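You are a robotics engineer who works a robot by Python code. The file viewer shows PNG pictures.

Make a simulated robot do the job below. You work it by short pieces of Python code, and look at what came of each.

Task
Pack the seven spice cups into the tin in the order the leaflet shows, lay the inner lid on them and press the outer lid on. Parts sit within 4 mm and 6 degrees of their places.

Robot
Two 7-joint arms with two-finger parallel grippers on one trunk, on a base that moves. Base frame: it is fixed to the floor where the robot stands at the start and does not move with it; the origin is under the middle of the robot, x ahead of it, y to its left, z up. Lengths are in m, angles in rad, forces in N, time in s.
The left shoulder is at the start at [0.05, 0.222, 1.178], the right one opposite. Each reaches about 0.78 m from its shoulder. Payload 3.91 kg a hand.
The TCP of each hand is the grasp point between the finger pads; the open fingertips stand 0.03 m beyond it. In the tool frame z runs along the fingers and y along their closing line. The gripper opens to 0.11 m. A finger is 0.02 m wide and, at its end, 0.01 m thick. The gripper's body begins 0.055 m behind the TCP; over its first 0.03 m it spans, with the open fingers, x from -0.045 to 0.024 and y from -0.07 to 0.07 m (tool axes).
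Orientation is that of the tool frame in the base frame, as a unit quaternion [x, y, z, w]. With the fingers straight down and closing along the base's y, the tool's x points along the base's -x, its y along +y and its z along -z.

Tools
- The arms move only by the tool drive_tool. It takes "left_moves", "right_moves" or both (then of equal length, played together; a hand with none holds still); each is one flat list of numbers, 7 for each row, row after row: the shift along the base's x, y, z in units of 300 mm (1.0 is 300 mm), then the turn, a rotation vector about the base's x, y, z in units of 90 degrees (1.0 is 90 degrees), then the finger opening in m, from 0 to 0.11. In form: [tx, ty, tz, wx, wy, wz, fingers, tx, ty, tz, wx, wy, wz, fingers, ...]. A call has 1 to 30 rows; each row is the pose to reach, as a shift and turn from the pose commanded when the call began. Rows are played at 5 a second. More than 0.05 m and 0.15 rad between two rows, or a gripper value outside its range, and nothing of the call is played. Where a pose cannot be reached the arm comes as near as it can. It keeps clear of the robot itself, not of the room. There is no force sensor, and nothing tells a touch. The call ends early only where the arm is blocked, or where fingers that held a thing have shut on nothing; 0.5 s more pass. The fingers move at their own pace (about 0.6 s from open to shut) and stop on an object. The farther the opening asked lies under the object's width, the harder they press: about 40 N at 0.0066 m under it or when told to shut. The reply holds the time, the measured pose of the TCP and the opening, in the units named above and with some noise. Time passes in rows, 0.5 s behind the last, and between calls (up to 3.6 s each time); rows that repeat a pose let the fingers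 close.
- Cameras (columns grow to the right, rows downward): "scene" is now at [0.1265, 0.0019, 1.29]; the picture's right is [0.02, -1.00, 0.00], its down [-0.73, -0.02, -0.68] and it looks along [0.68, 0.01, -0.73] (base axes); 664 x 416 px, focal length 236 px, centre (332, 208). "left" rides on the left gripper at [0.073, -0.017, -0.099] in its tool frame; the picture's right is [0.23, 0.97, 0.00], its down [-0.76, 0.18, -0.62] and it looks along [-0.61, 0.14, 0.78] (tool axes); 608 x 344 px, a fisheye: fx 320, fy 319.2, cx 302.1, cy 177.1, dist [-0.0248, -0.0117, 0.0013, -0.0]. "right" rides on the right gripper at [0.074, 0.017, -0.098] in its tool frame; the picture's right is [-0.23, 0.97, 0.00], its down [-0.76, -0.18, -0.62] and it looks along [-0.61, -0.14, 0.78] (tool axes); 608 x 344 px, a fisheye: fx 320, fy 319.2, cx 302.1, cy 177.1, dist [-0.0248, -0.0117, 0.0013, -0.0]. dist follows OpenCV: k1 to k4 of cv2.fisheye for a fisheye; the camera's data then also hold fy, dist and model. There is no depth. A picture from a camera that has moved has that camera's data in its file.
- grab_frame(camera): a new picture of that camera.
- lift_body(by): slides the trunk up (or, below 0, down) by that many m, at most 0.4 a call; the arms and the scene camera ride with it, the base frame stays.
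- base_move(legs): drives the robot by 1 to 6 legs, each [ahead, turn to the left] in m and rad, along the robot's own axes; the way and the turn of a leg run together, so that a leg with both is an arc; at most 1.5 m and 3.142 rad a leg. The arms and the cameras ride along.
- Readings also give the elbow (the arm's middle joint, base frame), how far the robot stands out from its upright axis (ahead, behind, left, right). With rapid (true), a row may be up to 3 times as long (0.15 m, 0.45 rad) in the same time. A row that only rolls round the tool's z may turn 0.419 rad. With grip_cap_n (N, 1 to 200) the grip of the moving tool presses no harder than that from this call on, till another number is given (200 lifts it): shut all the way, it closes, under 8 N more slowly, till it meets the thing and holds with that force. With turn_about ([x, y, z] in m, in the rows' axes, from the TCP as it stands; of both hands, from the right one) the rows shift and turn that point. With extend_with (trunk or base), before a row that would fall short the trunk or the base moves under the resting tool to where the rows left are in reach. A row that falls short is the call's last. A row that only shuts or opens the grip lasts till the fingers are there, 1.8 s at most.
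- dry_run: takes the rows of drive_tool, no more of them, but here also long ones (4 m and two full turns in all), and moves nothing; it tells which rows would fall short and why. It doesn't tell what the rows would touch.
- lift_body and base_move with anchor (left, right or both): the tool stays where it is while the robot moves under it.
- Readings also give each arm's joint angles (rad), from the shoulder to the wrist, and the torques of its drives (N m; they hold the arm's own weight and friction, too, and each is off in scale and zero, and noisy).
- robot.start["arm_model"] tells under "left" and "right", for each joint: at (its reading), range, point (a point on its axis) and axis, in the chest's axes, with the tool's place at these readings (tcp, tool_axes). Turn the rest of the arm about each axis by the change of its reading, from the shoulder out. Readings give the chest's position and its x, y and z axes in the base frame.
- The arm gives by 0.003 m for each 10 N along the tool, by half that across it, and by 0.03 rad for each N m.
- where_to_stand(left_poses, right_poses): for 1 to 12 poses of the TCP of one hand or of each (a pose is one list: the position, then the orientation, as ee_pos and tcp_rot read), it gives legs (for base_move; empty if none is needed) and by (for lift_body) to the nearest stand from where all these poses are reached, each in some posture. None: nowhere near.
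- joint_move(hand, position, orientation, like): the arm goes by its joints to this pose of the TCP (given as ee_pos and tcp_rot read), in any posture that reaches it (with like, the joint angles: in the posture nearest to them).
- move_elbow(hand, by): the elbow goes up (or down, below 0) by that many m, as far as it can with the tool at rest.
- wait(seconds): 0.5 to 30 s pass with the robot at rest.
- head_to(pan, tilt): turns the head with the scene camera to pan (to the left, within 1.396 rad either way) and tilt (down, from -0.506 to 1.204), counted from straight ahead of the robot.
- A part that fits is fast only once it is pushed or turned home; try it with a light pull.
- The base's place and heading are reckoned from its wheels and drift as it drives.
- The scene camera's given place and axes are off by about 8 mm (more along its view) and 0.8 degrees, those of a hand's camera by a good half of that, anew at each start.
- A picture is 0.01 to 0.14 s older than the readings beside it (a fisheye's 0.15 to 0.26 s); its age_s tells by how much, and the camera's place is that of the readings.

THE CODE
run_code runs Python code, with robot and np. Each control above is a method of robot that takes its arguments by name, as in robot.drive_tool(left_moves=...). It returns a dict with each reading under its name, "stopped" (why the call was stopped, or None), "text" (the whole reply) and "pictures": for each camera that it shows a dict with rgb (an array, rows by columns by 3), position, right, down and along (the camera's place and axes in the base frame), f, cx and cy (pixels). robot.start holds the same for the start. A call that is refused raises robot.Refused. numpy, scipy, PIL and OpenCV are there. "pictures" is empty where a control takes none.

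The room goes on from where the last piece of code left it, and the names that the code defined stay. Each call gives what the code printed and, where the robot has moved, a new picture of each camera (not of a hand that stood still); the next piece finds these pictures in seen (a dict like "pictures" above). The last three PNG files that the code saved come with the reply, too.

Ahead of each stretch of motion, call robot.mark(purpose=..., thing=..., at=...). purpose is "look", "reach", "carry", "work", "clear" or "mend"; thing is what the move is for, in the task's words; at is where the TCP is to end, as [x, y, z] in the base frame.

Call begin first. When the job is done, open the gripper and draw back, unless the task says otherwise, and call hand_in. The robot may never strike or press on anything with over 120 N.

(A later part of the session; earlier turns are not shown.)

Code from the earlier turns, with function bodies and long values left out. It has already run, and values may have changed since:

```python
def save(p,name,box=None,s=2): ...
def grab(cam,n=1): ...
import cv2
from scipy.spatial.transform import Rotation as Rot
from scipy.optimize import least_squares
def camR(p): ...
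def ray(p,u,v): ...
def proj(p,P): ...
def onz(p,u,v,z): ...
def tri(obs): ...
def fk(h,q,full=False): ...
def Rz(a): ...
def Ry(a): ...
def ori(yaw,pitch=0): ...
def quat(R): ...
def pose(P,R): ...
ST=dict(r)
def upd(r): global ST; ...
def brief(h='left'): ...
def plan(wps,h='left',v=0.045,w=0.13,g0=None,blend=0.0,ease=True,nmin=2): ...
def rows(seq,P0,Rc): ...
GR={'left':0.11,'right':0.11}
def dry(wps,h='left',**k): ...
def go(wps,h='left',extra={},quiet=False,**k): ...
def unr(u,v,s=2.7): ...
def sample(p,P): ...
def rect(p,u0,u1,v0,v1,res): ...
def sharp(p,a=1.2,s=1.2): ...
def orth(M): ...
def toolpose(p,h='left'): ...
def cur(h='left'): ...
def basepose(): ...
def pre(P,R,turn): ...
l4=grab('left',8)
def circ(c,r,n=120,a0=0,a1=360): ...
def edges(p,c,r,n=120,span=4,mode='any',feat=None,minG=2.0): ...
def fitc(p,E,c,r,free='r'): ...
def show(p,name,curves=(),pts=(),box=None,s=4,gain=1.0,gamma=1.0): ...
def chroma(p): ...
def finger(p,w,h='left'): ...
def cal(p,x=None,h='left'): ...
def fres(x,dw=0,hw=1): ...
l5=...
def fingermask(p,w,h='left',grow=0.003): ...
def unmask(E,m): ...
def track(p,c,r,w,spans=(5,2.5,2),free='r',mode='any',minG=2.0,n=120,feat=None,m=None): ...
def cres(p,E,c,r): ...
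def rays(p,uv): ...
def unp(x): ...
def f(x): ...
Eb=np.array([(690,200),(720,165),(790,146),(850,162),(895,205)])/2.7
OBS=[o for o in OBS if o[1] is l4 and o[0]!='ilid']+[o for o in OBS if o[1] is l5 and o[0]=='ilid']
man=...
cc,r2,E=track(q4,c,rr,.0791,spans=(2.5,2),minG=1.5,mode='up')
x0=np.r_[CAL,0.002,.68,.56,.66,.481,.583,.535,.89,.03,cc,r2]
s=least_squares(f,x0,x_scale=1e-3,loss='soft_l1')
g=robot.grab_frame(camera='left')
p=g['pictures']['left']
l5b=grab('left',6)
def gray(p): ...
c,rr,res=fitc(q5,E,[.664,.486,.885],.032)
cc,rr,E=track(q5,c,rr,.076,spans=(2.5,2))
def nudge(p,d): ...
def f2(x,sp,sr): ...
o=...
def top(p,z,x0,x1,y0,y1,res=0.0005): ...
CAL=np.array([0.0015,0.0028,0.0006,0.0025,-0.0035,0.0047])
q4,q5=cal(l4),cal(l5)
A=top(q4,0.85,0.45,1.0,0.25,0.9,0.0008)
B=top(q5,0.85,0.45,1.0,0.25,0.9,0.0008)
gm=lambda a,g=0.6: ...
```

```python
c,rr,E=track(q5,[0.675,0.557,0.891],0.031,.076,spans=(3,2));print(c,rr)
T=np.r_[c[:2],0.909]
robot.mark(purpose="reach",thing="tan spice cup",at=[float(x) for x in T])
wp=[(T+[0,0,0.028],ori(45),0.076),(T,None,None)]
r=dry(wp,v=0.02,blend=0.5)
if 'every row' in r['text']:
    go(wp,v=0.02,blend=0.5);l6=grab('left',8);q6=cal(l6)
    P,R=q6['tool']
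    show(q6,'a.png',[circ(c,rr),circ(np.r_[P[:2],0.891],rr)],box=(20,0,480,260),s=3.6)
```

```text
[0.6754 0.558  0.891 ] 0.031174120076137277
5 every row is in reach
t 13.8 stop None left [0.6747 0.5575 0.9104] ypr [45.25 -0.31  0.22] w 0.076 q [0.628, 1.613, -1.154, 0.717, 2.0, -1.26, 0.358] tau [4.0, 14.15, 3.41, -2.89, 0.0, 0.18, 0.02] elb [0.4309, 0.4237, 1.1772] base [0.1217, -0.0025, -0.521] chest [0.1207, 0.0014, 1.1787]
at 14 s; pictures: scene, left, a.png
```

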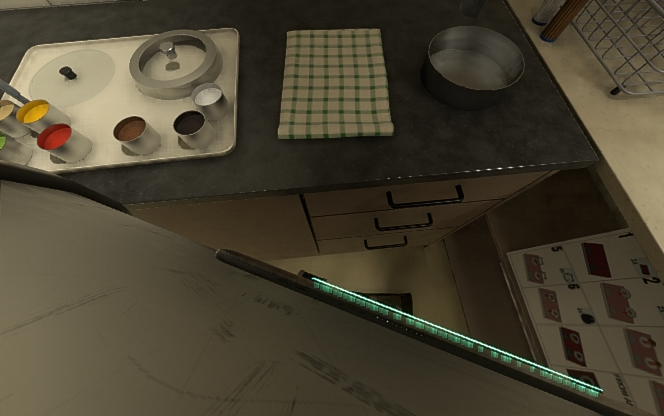

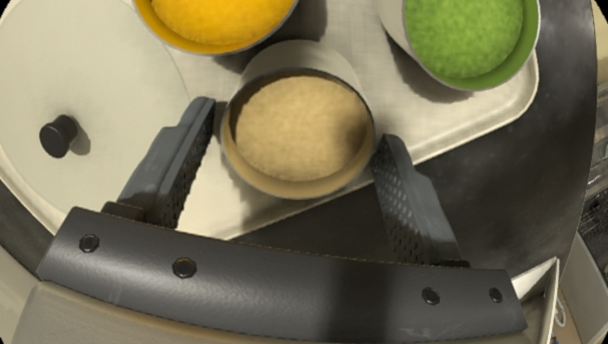

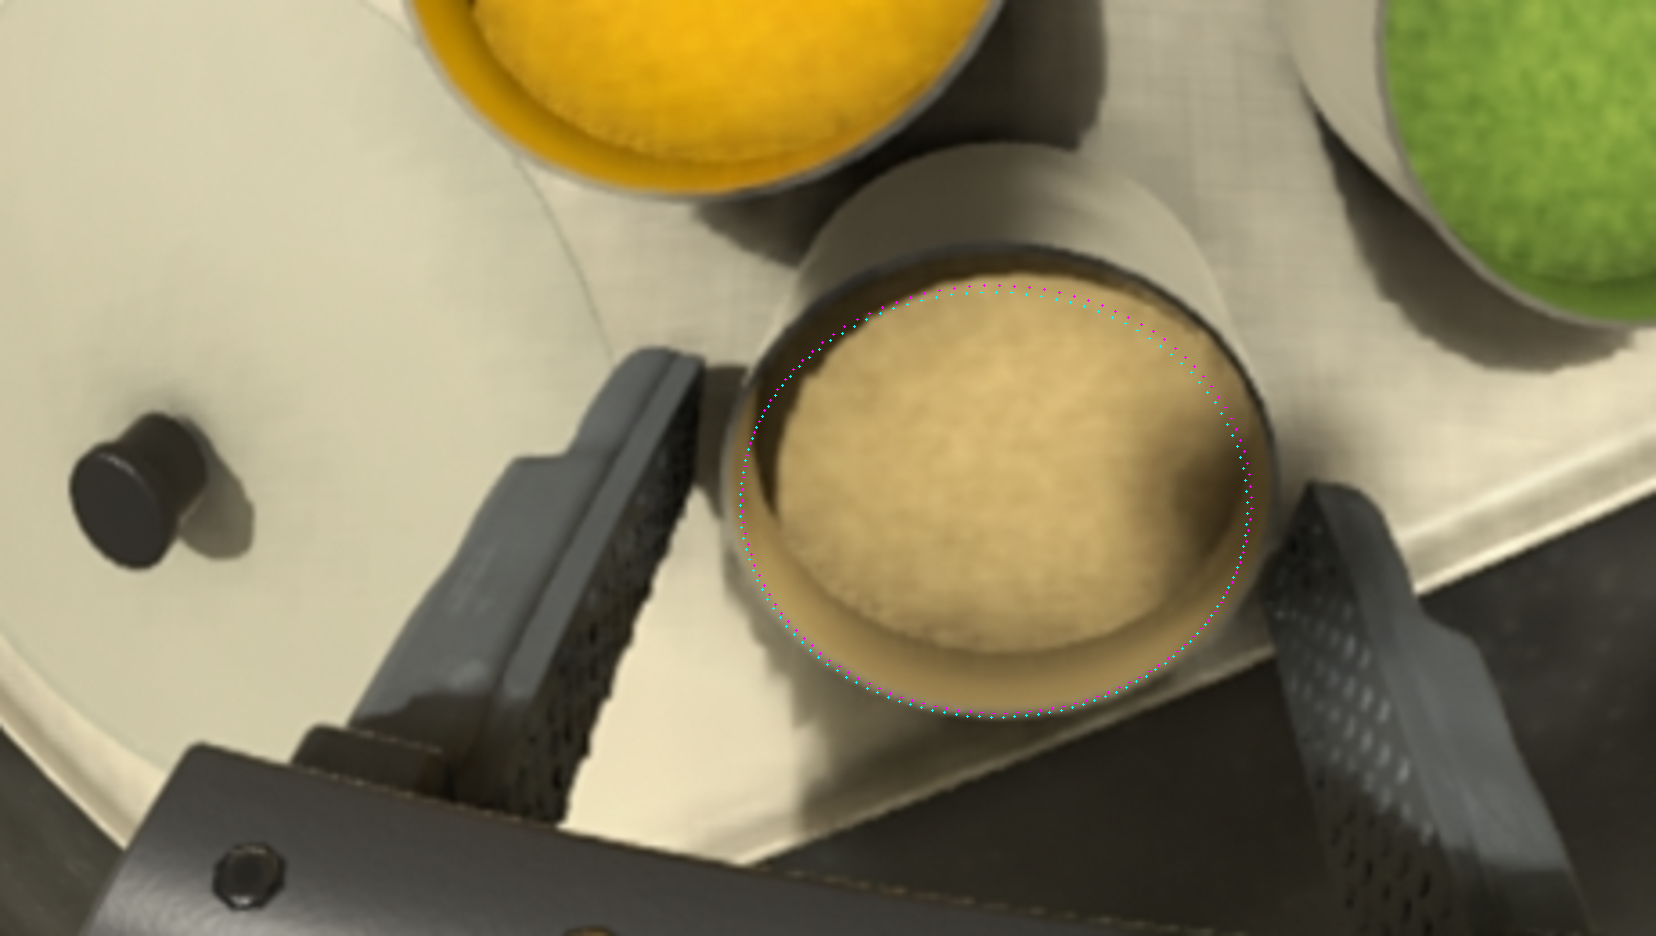

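```python
upd(robot.wait(seconds=0.5));brief()
l6b=grab('left',8);q6b=cal(l6b)
print(cv2.phaseCorrelate(gray(l6)[0:90,150:560],gray(l6b)[0:90,150:560]),l6['position'],l6b['position'])
E=np.array([(720,470),(790,325),(1000,240),(1190,310),(1281,480),(1200,650),(1010,720),(810,650)])/3.6+(20,0)
for q in(q6,q6b):
    c,rr,res=fitc(q,E,[.67,.55,.9],.03);cc,rr,E6=track(q,c,rr,.076,spans=(3,2));print(cc,rr,len(E6))
save(gm(np.dstack([gray(l6),gray(l6b),gray(l6b)])),'a.png',s=2.7)
```

```text
t 14.3 stop None left [0.6747 0.5578 0.9106] ypr [45.25 -0.36  0.23] w 0.076 q [0.628, 1.614, -1.154, 0.717, 2.0, -1.26, 0.358] tau [4.7, 14.15, 3.83, -3.16, 0.1, 0.06, -0.01] elb [0.4309, 0.4237, 1.1772] base [0.1217, -0.0025, -0.521] chest [0.1207, 0.0014, 1.1787]
((-0.239231415166671, 0.8164123657819431), 0.30794403906221746) [0.6351 0.4924 1.0084] [0.635  0.4926 1.0086]
[0.67  0.551 0.9  ] 0.03133101529365757 83
[0.6708 0.553  0.9   ] 0.03192079228596197 92
at 14 s; pictures: scene, a.png
```

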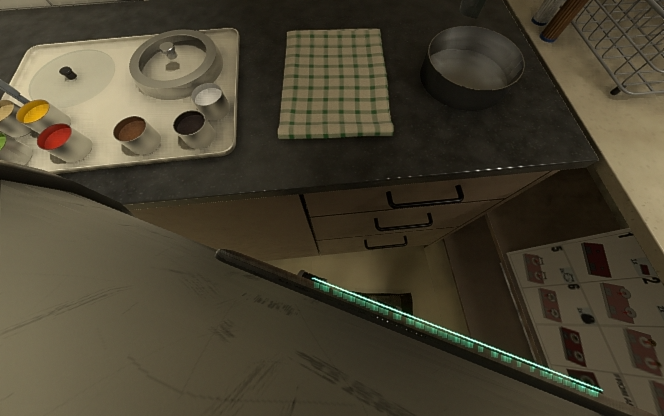

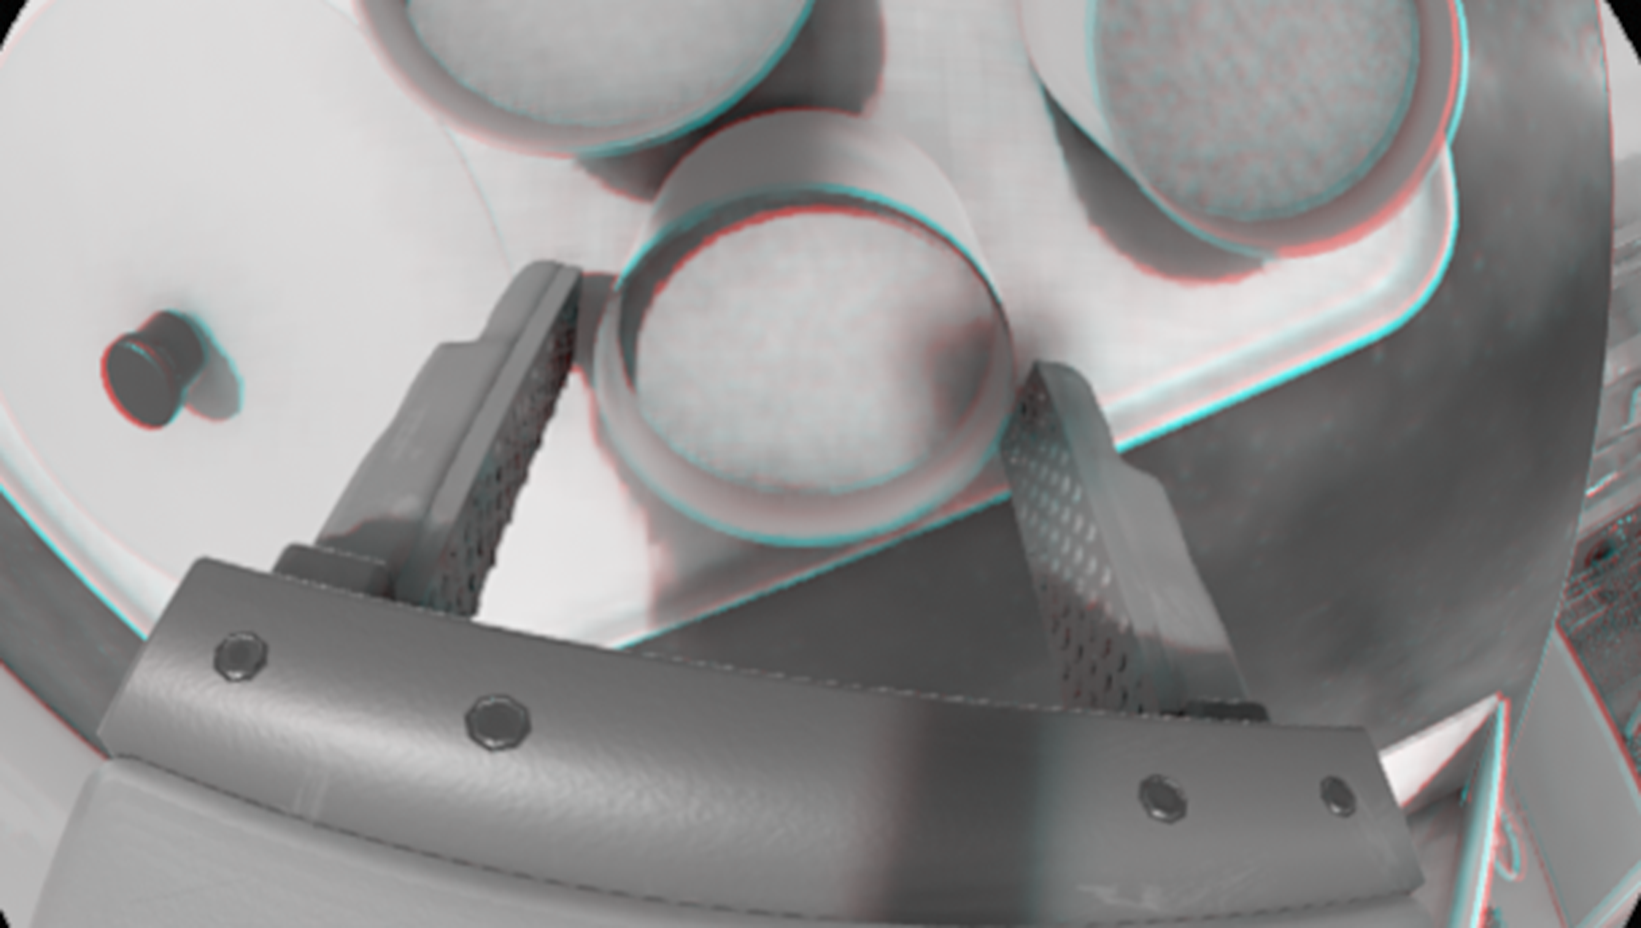

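```python
OB2=[o for o in OBS]+[('tan',l6b,E6)]
for nm,pts,c0 in(('yellow',[(352,0),(430,110),(590,155),(720,115),(812,5)],[.66,.48,.903]),('green',[(1040,10),(1075,150),(1250,250),(1400,200),(1467,50)],[.585,.54,.903])):
    c,rr,res=fitc(q6b,np.array(pts)/2.7,c0,.031);cc,rr,E=track(q6b,c,rr,.076,spans=(3,2));OB2.append((nm,l6b,E));print(nm,cc,rr,len(E))
def views(x): return {id(l4):nudge(cal(l4,x[:6]),x[19:25]),id(l5):nudge(cal(l5,x[:6]),x[25:31]),id(l6b):cal(l6b,x[:6])}
def f3(x,sp):
    o=unp(x);V=views(x)
    return np.r_[np.concatenate([cres(V[id(raw)],E,*o[nm])/1.5 for nm,raw,E in OB2]),fres(x,x[6])/0.5,x[:3]/0.004,x[3:6]/0.006,x[6]/0.002,x[19:22]/sp,x[22:25]/0.005,x[25:28]/0.005,x[28:31]/0.005]
for sp in(0.0005,0.002):
    s3=least_squares(f3,np.r_[CAL,0.003,.668,.55,.657,.481,.585,.538,.904,.030,.79,.48,.865,.092,np.zeros(12)],x_scale=1e-3,loss='soft_l1',args=(sp,));x=s3.x
    print(s3.cost,x[:7],x[7:19],x[19:25],x[25:]);o=unp(x);V=views(x)
    print([(nm,float(np.round(np.std(cres(V[id(raw)],E,*o[nm])),2))) for nm,raw,E in OB2])
q=V[id(l6b)];P,R=q['tool'];print('cup in tool',R.T@(o['tan'][0]-P))
show(q,'a.png',[circ(*o[k]) for k in o]+[circ(o['tan'][0]-[0,0,0.04],o['tan'][1])],[E6],box=(120,0,480,220),s=4.5)
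```

```text
yellow [0.6563 0.4792 0.903 ] 0.030940829564635 40
green [0.5849 0.5329 0.903 ] 0.034142364460968314 22
173.22461171842366 [ 0.0002  0.0027 -0.0008  0.0021  0.0084  0.0057  0.0041] [0.6674 0.5474 0.6552 0.4804 0.5866 0.5361 0.9106 0.0287 0.7899 0.4769 0.8772 0.0895] [ 0.001  -0.0008 -0.      0.0131 -0.0128 -0.005 ] [-0.0059 -0.0022  0.004  -0.0018 -0.0138 -0.0153]
[('tan', 0.7), ('yellow', 0.59), ('green', 0.39), ('ilid', 0.38), ('tan', 0.7), ('yellow', 0.64), ('green', 0.64), ('ilid', 0.37), ('tan', 0.4), ('yellow', 0.56), ('green', 8.63)]
168.5145736983364 [ 0.0003  0.0029 -0.0008  0.0034  0.0076  0.0054  0.0042] [0.6674 0.5474 0.6552 0.4803 0.5867 0.5359 0.9106 0.0287 0.7883 0.4772 0.8777 0.0885] [ 0.0026 -0.0028 -0.0006  0.0212 -0.0071 -0.001 ] [-0.0049 -0.0027  0.0039  0.0008 -0.0081 -0.013 ]
[('tan', 0.65), ('yellow', 0.61), ('green', 0.35), ('ilid', 0.32), ('tan', 0.65), ('yellow', 0.73), ('green', 0.68), ('ilid', 0.32), ('tan', 0.39), ('yellow', 0.6), ('green', 8.44)]
cup in tool [ 0.0125 -0.0021 -0.0001]
at 14 s; pictures: a.png
```

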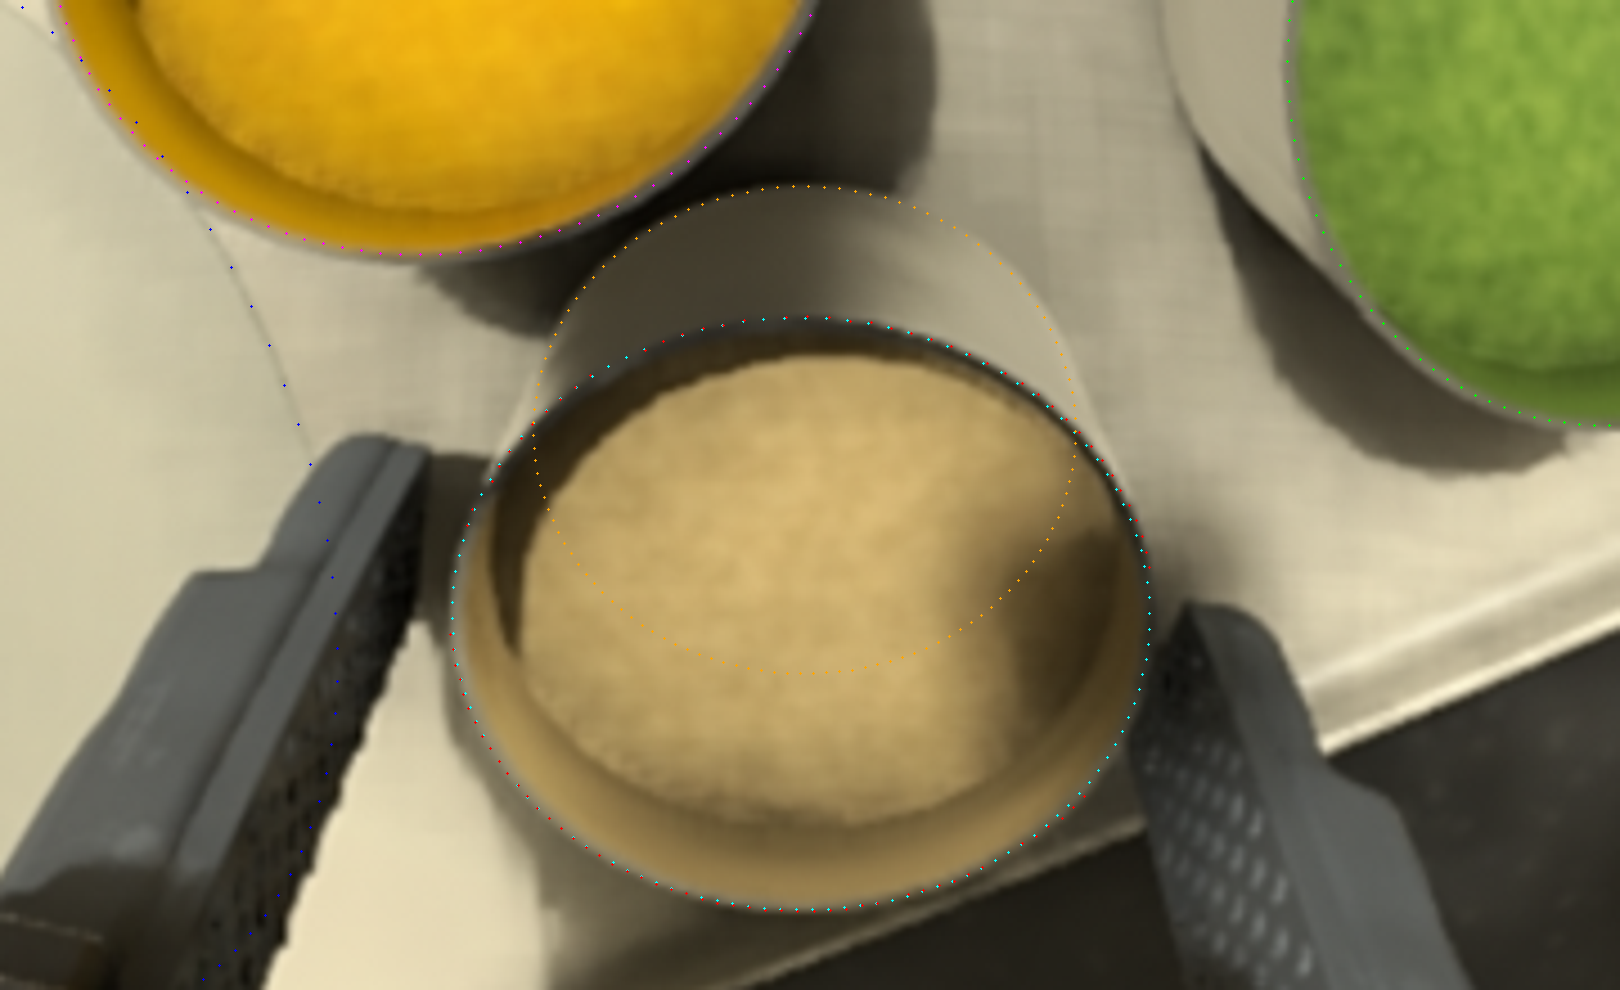

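```python
CAL=s3.x[:6].copy()
def look(n=6,h='left'):
    upd(robot.wait(seconds=0.5));p=grab(h,n);p['w']=ST[h+'_grip_width'];p['t']=ST['time'];p['st']={k:v for k,v in ST.items() if k!='pictures'};return p
T=np.array([0.6674,0.5474,0.9106+0.017])
robot.mark(purpose="reach",thing="tan spice cup",at=[float(x) for x in T])
go([(T,ori(45),0.068)],v=0.015)
l7=look();q=cal(l7)
c,rr,E7=track(q,[0.6674,0.5474,0.9106],0.0287,l7['w'],spans=(6,3,2));P,R=q['tool'];print(c,rr,R.T@(c-P))
c2=fitc(q,E7,c,0.0287,'z')[0];print(c2,R.T@(c2-P))
show(q,'a.png',[circ(c,rr),circ(c-[0,0,0.04],rr)],[E7],box=(120,0,480,220),s=4.5)
```

```text
t 15.5 stop None left [0.6678 0.5476 0.9277] ypr [44.79  0.04 -0.06] w 0.067 q [0.62, 1.705, -1.173, 0.86, 2.032, -1.244, 0.407] tau [4.45, 12.95, 4.44, -3.46, 0.04, -0.03, -0.07] elb [0.4181, 0.4276, 1.2051] base [0.1217, -0.0025, -0.521] chest [0.1207, 0.0015, 1.1787]
[0.668  0.5466 0.9106] 0.02884673366408601 [ 0.0005 -0.0007  0.0172]
[0.6678 0.5462 0.9113] [ 0.0009 -0.0008  0.0165]
at 16 s; pictures: scene, left, a.png
```

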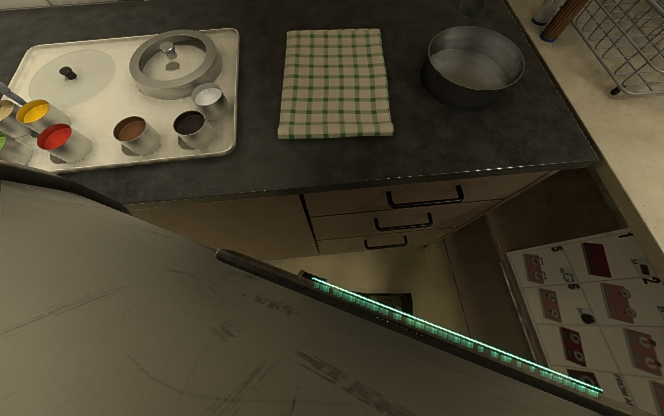

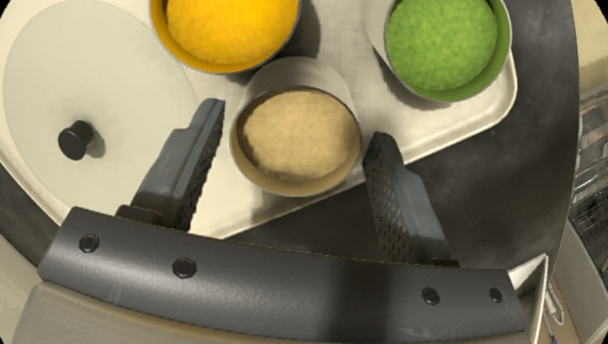

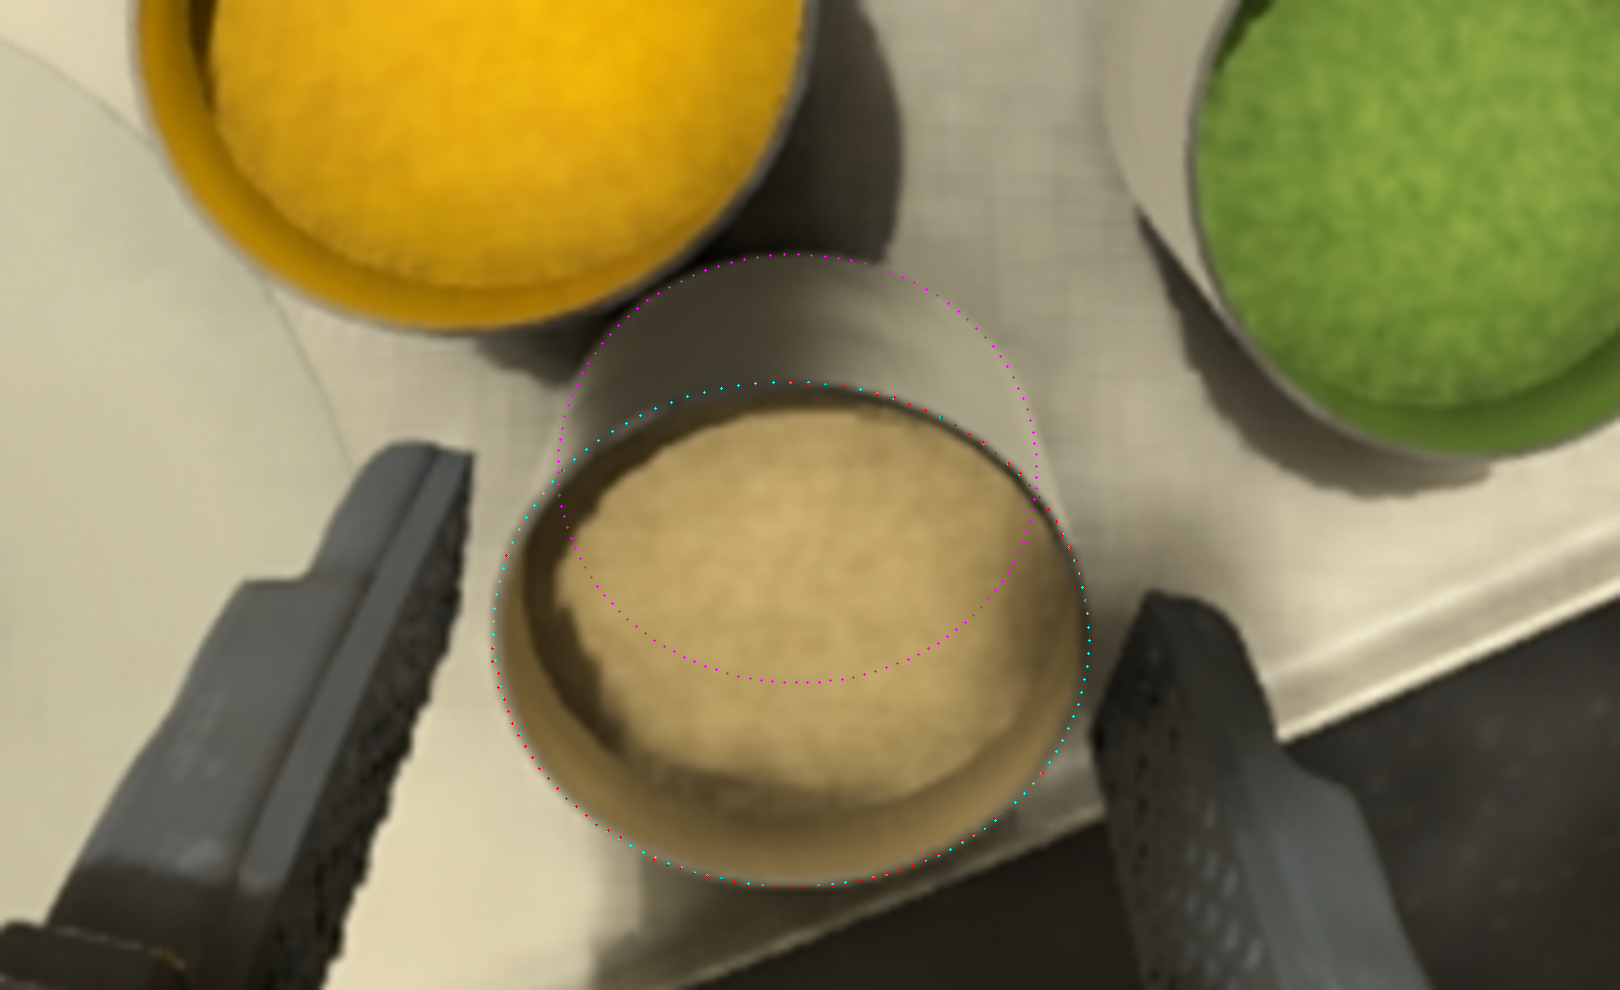

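```python
def grip(w,cap=None,h='left'):
    kw={} if cap is None else dict(grip_cap_n=cap)
    r=upd(robot.drive_tool(**{h+'_moves':[0,0,0,0,0,0,float(w)]},**kw));GR[h]=w;brief(h);return r
grip(0.0,15)
l8=look();q=cal(l8);print(l8['w'])
c,rr,E8=track(q,[0.668,0.547,0.9106],0.0287,l8['w'],spans=(5,3,2));P,R=q['tool'];print(c,rr,R.T@(c-P))
def fingerq(q,w):
    P,R=q['tool'];out=[]
    for sg in(-1,1):
        for x in(-.01,.01):
            for y in(0,0.01): out+=[[x,sg*(w/2+y),z] for z in np.linspace(-0.03,0.03,13)]
    return P+np.array(out)@R.T
show(q,'a.png',[circ(c,rr),circ(c-[0,0,0.04],rr),fingerq(q,l8['w'])],[E8],box=(140,30,460,240),s=5)
Ph,Rh=pre([0.607,-0.358,1.03],ori(-63.5),-50);print(Ph)
P0,Rc=cur()
wp=[(P0+[0,0,0.075],None,None),(Ph,Rh,None)]
dry(wp,blend=0.8)
```

```text
t 17.3 stop None left [0.6681 0.5473 0.9278] ypr [44.76  0.07 -0.11] w 0.0577 q [0.621, 1.703, -1.171, 0.859, 2.032, -1.244, 0.407] tau [4.08, 13.32, 4.11, -3.28, 0.08, 0.06, -0.02] elb [0.4181, 0.4276, 1.2051] base [0.1217, -0.0025, -0.521] chest [0.1207, 0.0014, 1.1787]
0.0577
[0.6681 0.5466 0.9106] 0.028841389046799806 [ 0.0005 -0.0004  0.0172]
[0.7086 0.1429 1.03  ]
13 every row is in reach
at 18 s; pictures: scene, left, a.png
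```

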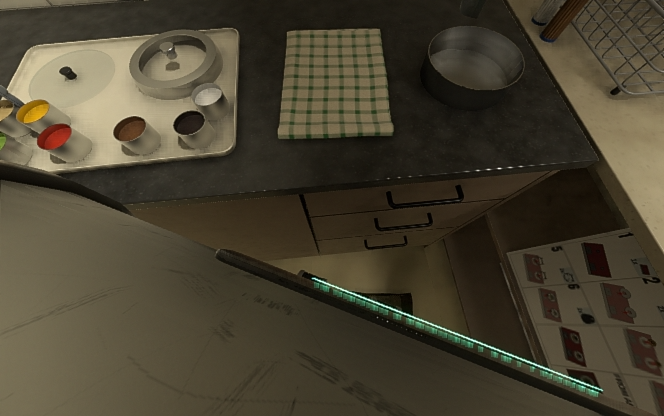

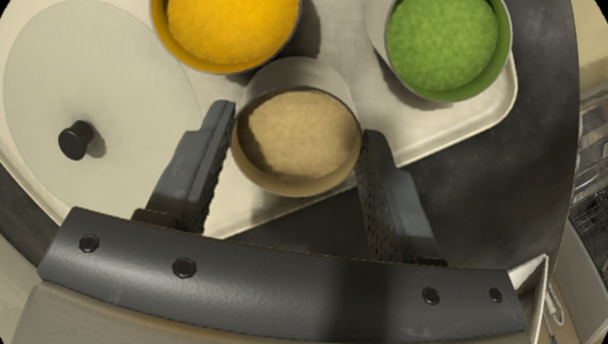

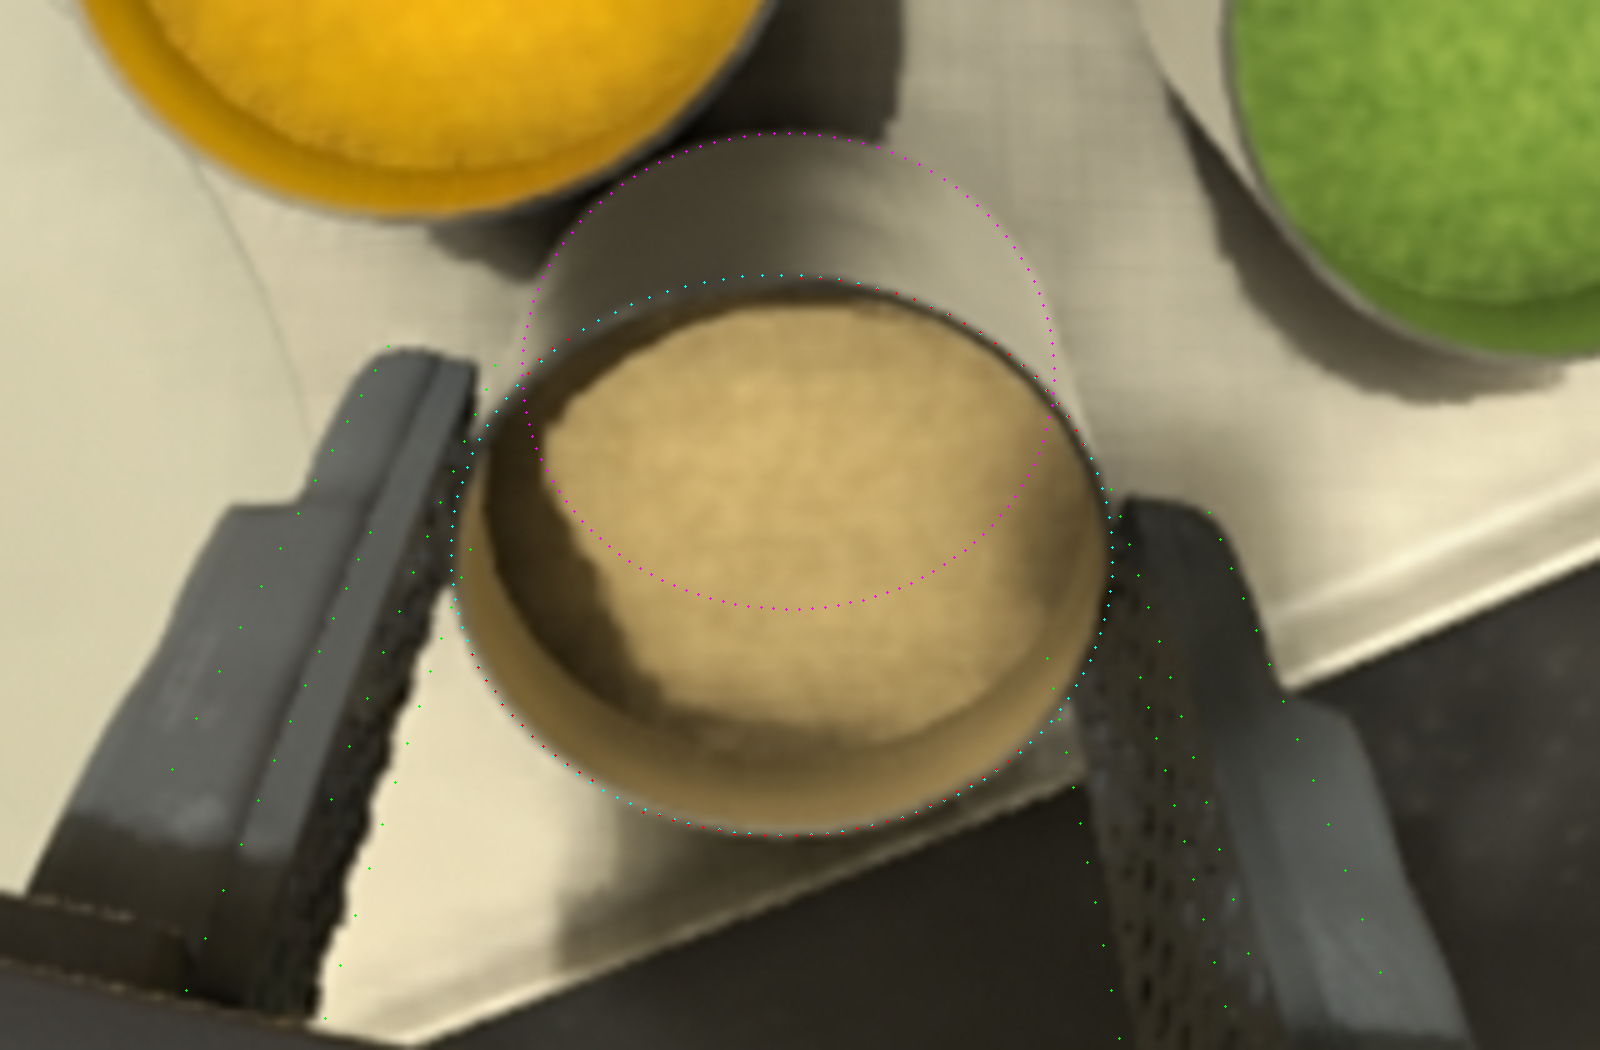

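```python
robot.mark(purpose="carry",thing="tan spice cup",at=[0.657,-0.46,0.925])
go(wp,blend=0.8)
l9=look();s9=grab('scene',3)
print(l9['w'])
```

```text
t 21.1 stop None left [0.7084 0.1422 1.0306] ypr [-13.59   0.21  -0.32] w 0.0577 q [1.082, 1.15, -0.782, 1.597, 1.382, -1.906, 0.625] tau [10.7, 5.12, 6.57, 0.46, 0.17, 0.12, 0.0] elb [0.5148, 0.3387, 1.129] base [0.1217, -0.0024, -0.521] chest [0.1207, 0.0016, 1.1788]
0.0577
at 22 s; pictures: scene, left
```

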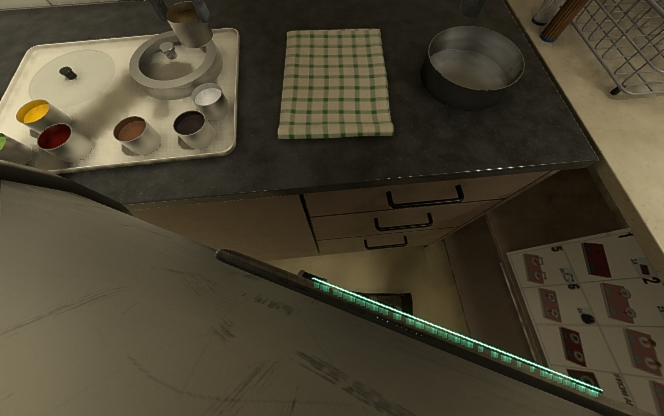

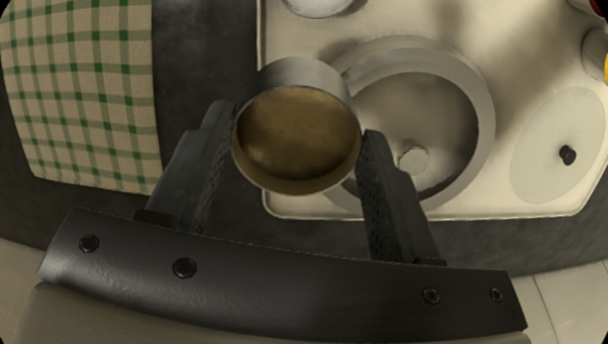

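```python
r=upd(robot.base_move(legs=[[0,float(np.radians(-50))]]));brief()
robot.mark(purpose="look",thing="tin",at=[0.607,-0.358,1.03])
upd(robot.head_to(pan=0.8,tilt=0.75))
l10=grab('left',8);l10['w']=ST['left_grip_width'];s10=grab('scene',4);r10=grab('right',4)
show(l10,'a.png',s=2.7,gamma=0.7)
```

```text
t 24.3 stop None left [ 0.606  -0.3569  1.0304] ypr [-63.5   -0.17  -0.25] w 0.0577 q [1.079, 1.155, -0.78, 1.607, 1.382, -1.902, 0.63] tau [10.79, 4.99, 6.24, 0.38, 0.14, 0.11, -0.05] elb [0.6328, -0.0829, 1.1283] base [0.1189, 0.0025, -1.395] chest [0.121, 0.0015, 1.1788]
at 26 s; pictures: scene, right, left, a.png
```

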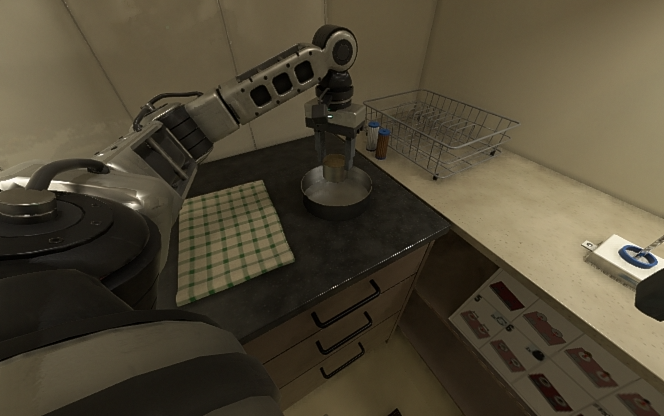

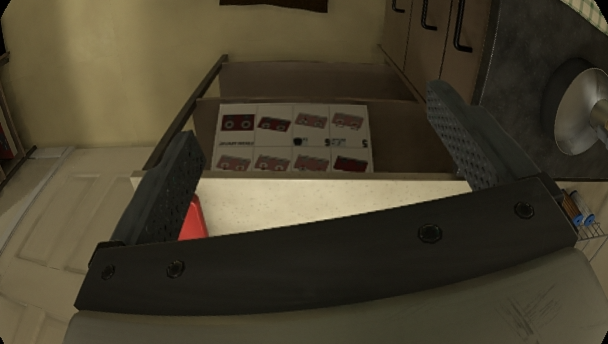

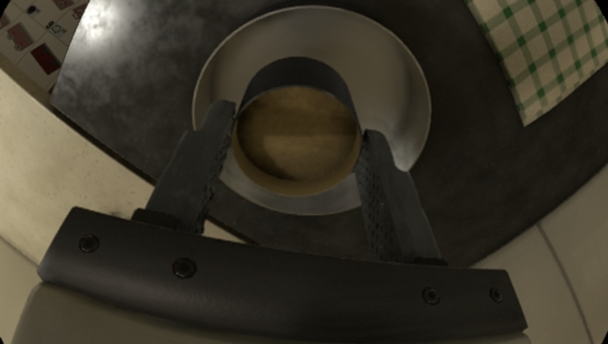

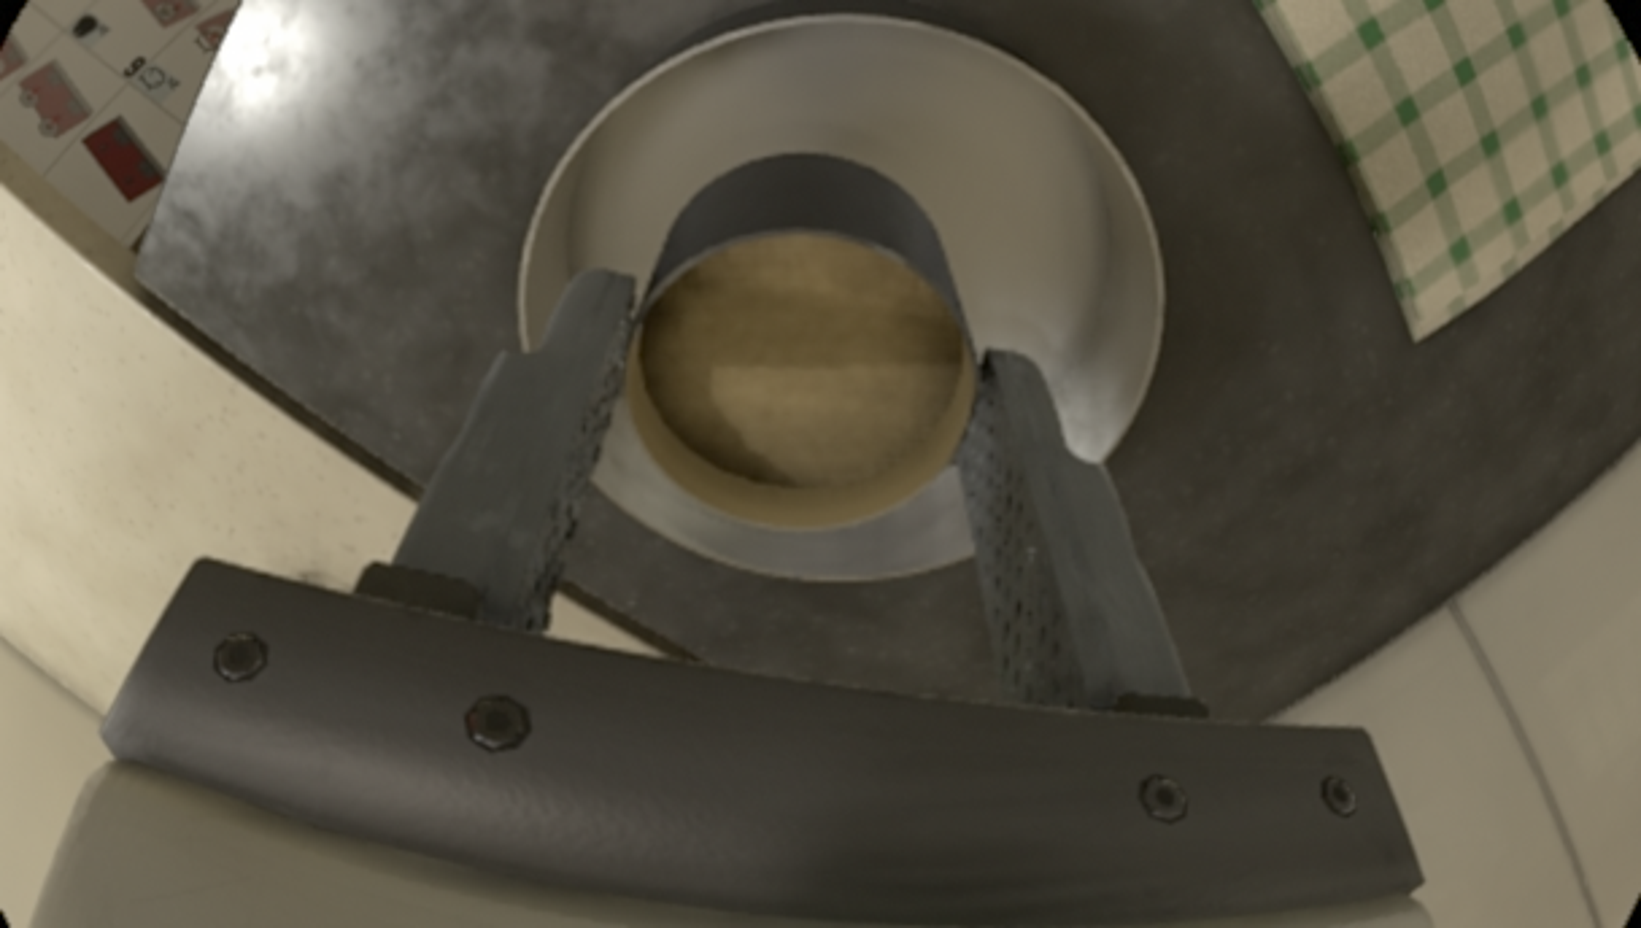

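```python
q=cal(l10)
E=np.array([(522,300),(580,135),(830,16),(1050,85),(1162,300),(1120,440),(840,580),(650,530)])/2.7
c,rr,res=fitc(q,E,[.63,-.405,.92],.095);c,rr,E10=track(q,c,rr,l10['w'],spans=(3,2),mode='ridge',minG=1.5,n=240);print(c,rr,len(E10),np.std(cres(q,E10,c,rr)))
c1,r1_,Eo=track(q,c,rr+0.0007,l10['w'],spans=(2,),mode='down',n=240);print(c1,r1_,len(Eo),np.std(cres(q,Eo,c1,r1_)))
a,b=onz(q,240/2.7,3/2.7,.866),onz(q,135/2.7,277/2.7,.866);d=onz(q,700/2.7,655/2.7,.866);print(a,b,d,np.degrees(np.arctan2(*(d-b)[1::-1])),np.degrees(np.arctan2(*(a-b)[1::-1])))
P,R=q['tool']
cc,r2,Ec=track(q,P+R@[0,0,0.017],0.0288,l10['w'],spans=(3,2));print(R.T@(cc-P),r2)
show(q,'a.png',[circ(c,rr,240),circ(c-[0,0,0.052],rr),circ(cc,r2),circ(cc-[0,0,.04],r2)],[E10],box=(170,0,450,230),s=5.5,gamma=0.6)
show(s10,'b.png',box=(270,90,420,230),s=8,gamma=0.6)
```

```text
[ 0.6399 -0.3837  0.92  ] 0.09108768511089364 170 0.3616073153786211
[ 0.64   -0.3839  0.92  ] 0.09221287578749754 171 0.3353522439526702
[ 0.4062 -0.4235  0.866 ] [ 0.3979 -0.5585  0.866 ] [ 0.7156 -0.5761  0.866 ] -3.1728974884793497 86.49565578881722
[0.0007 0.0003 0.017 ] 0.028680431283951653
at 26 s; pictures: a.png, b.png
```

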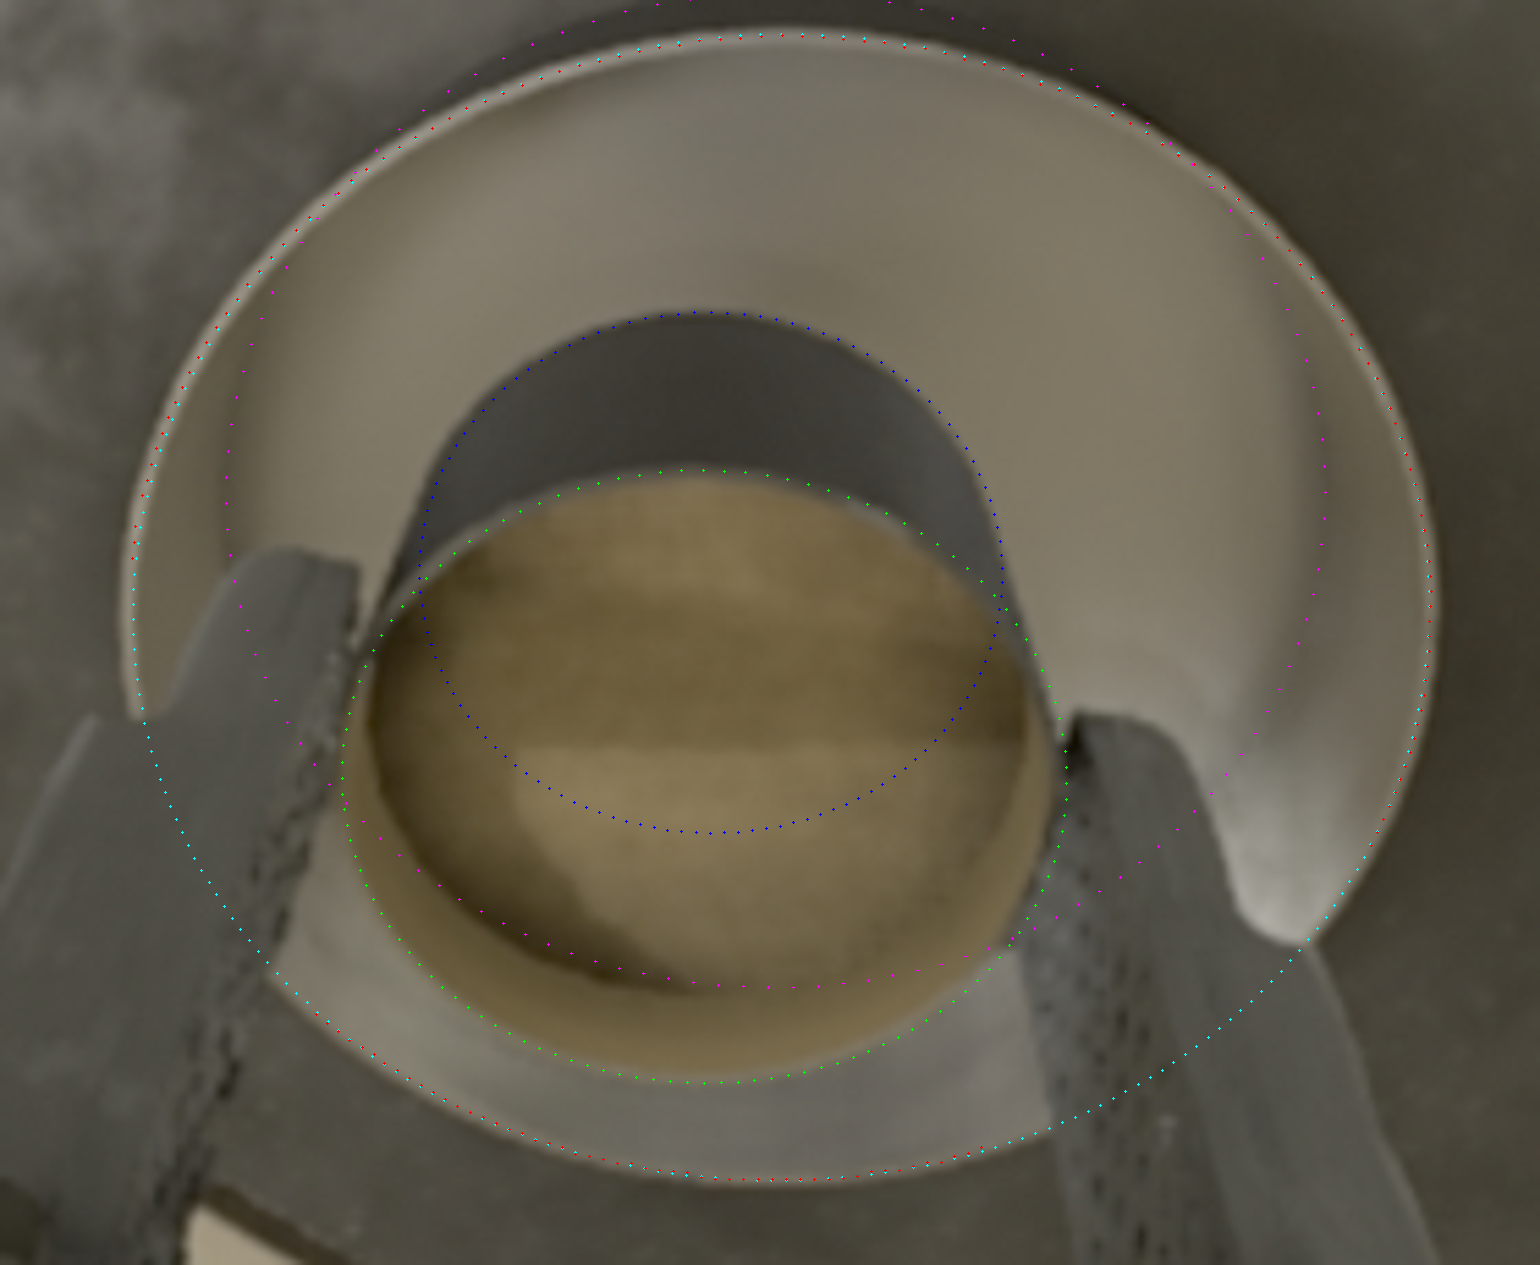

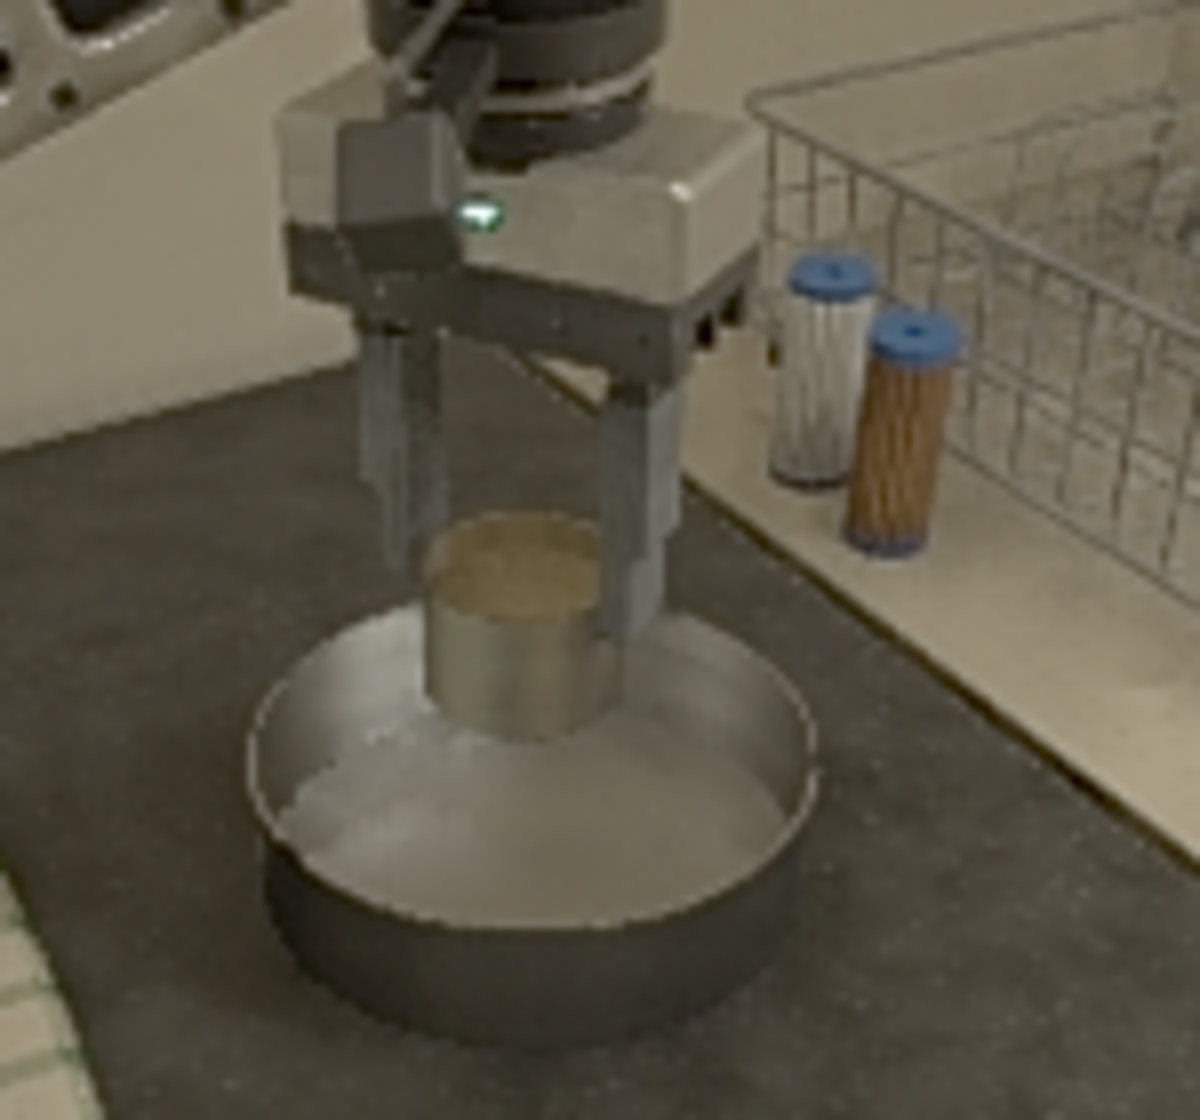

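```python
robot.mark(purpose="carry",thing="tan spice cup",at=[0.668,-0.439,0.925])
wp=[([0.667,-0.438,0.992],ori(-63.3),None)]
r=dry(wp,v=0.035)
if 'every row' in r['text']:
    go(wp,v=0.035);l11=look(8);q=cal(l11)
    show(q,'a.png',[circ(c,rr,240)],s=2.7,gamma=0.7)
```

```text
5 every row is in reach
t 27.1 stop None left [ 0.6667 -0.439   0.9921] ypr [-63.58  -0.14  -0.19] w 0.0577 q [1.232, 0.873, -0.871, 0.991, 1.145, -1.798, 0.279] tau [13.66, 3.71, 5.01, 1.76, 0.05, 0.16, 0.02] elb [0.6012, -0.1641, 1.1247] base [0.1189, 0.0025, -1.395] chest [0.1207, 0.0014, 1.1788]
at 28 s; pictures: scene, left, a.png
```

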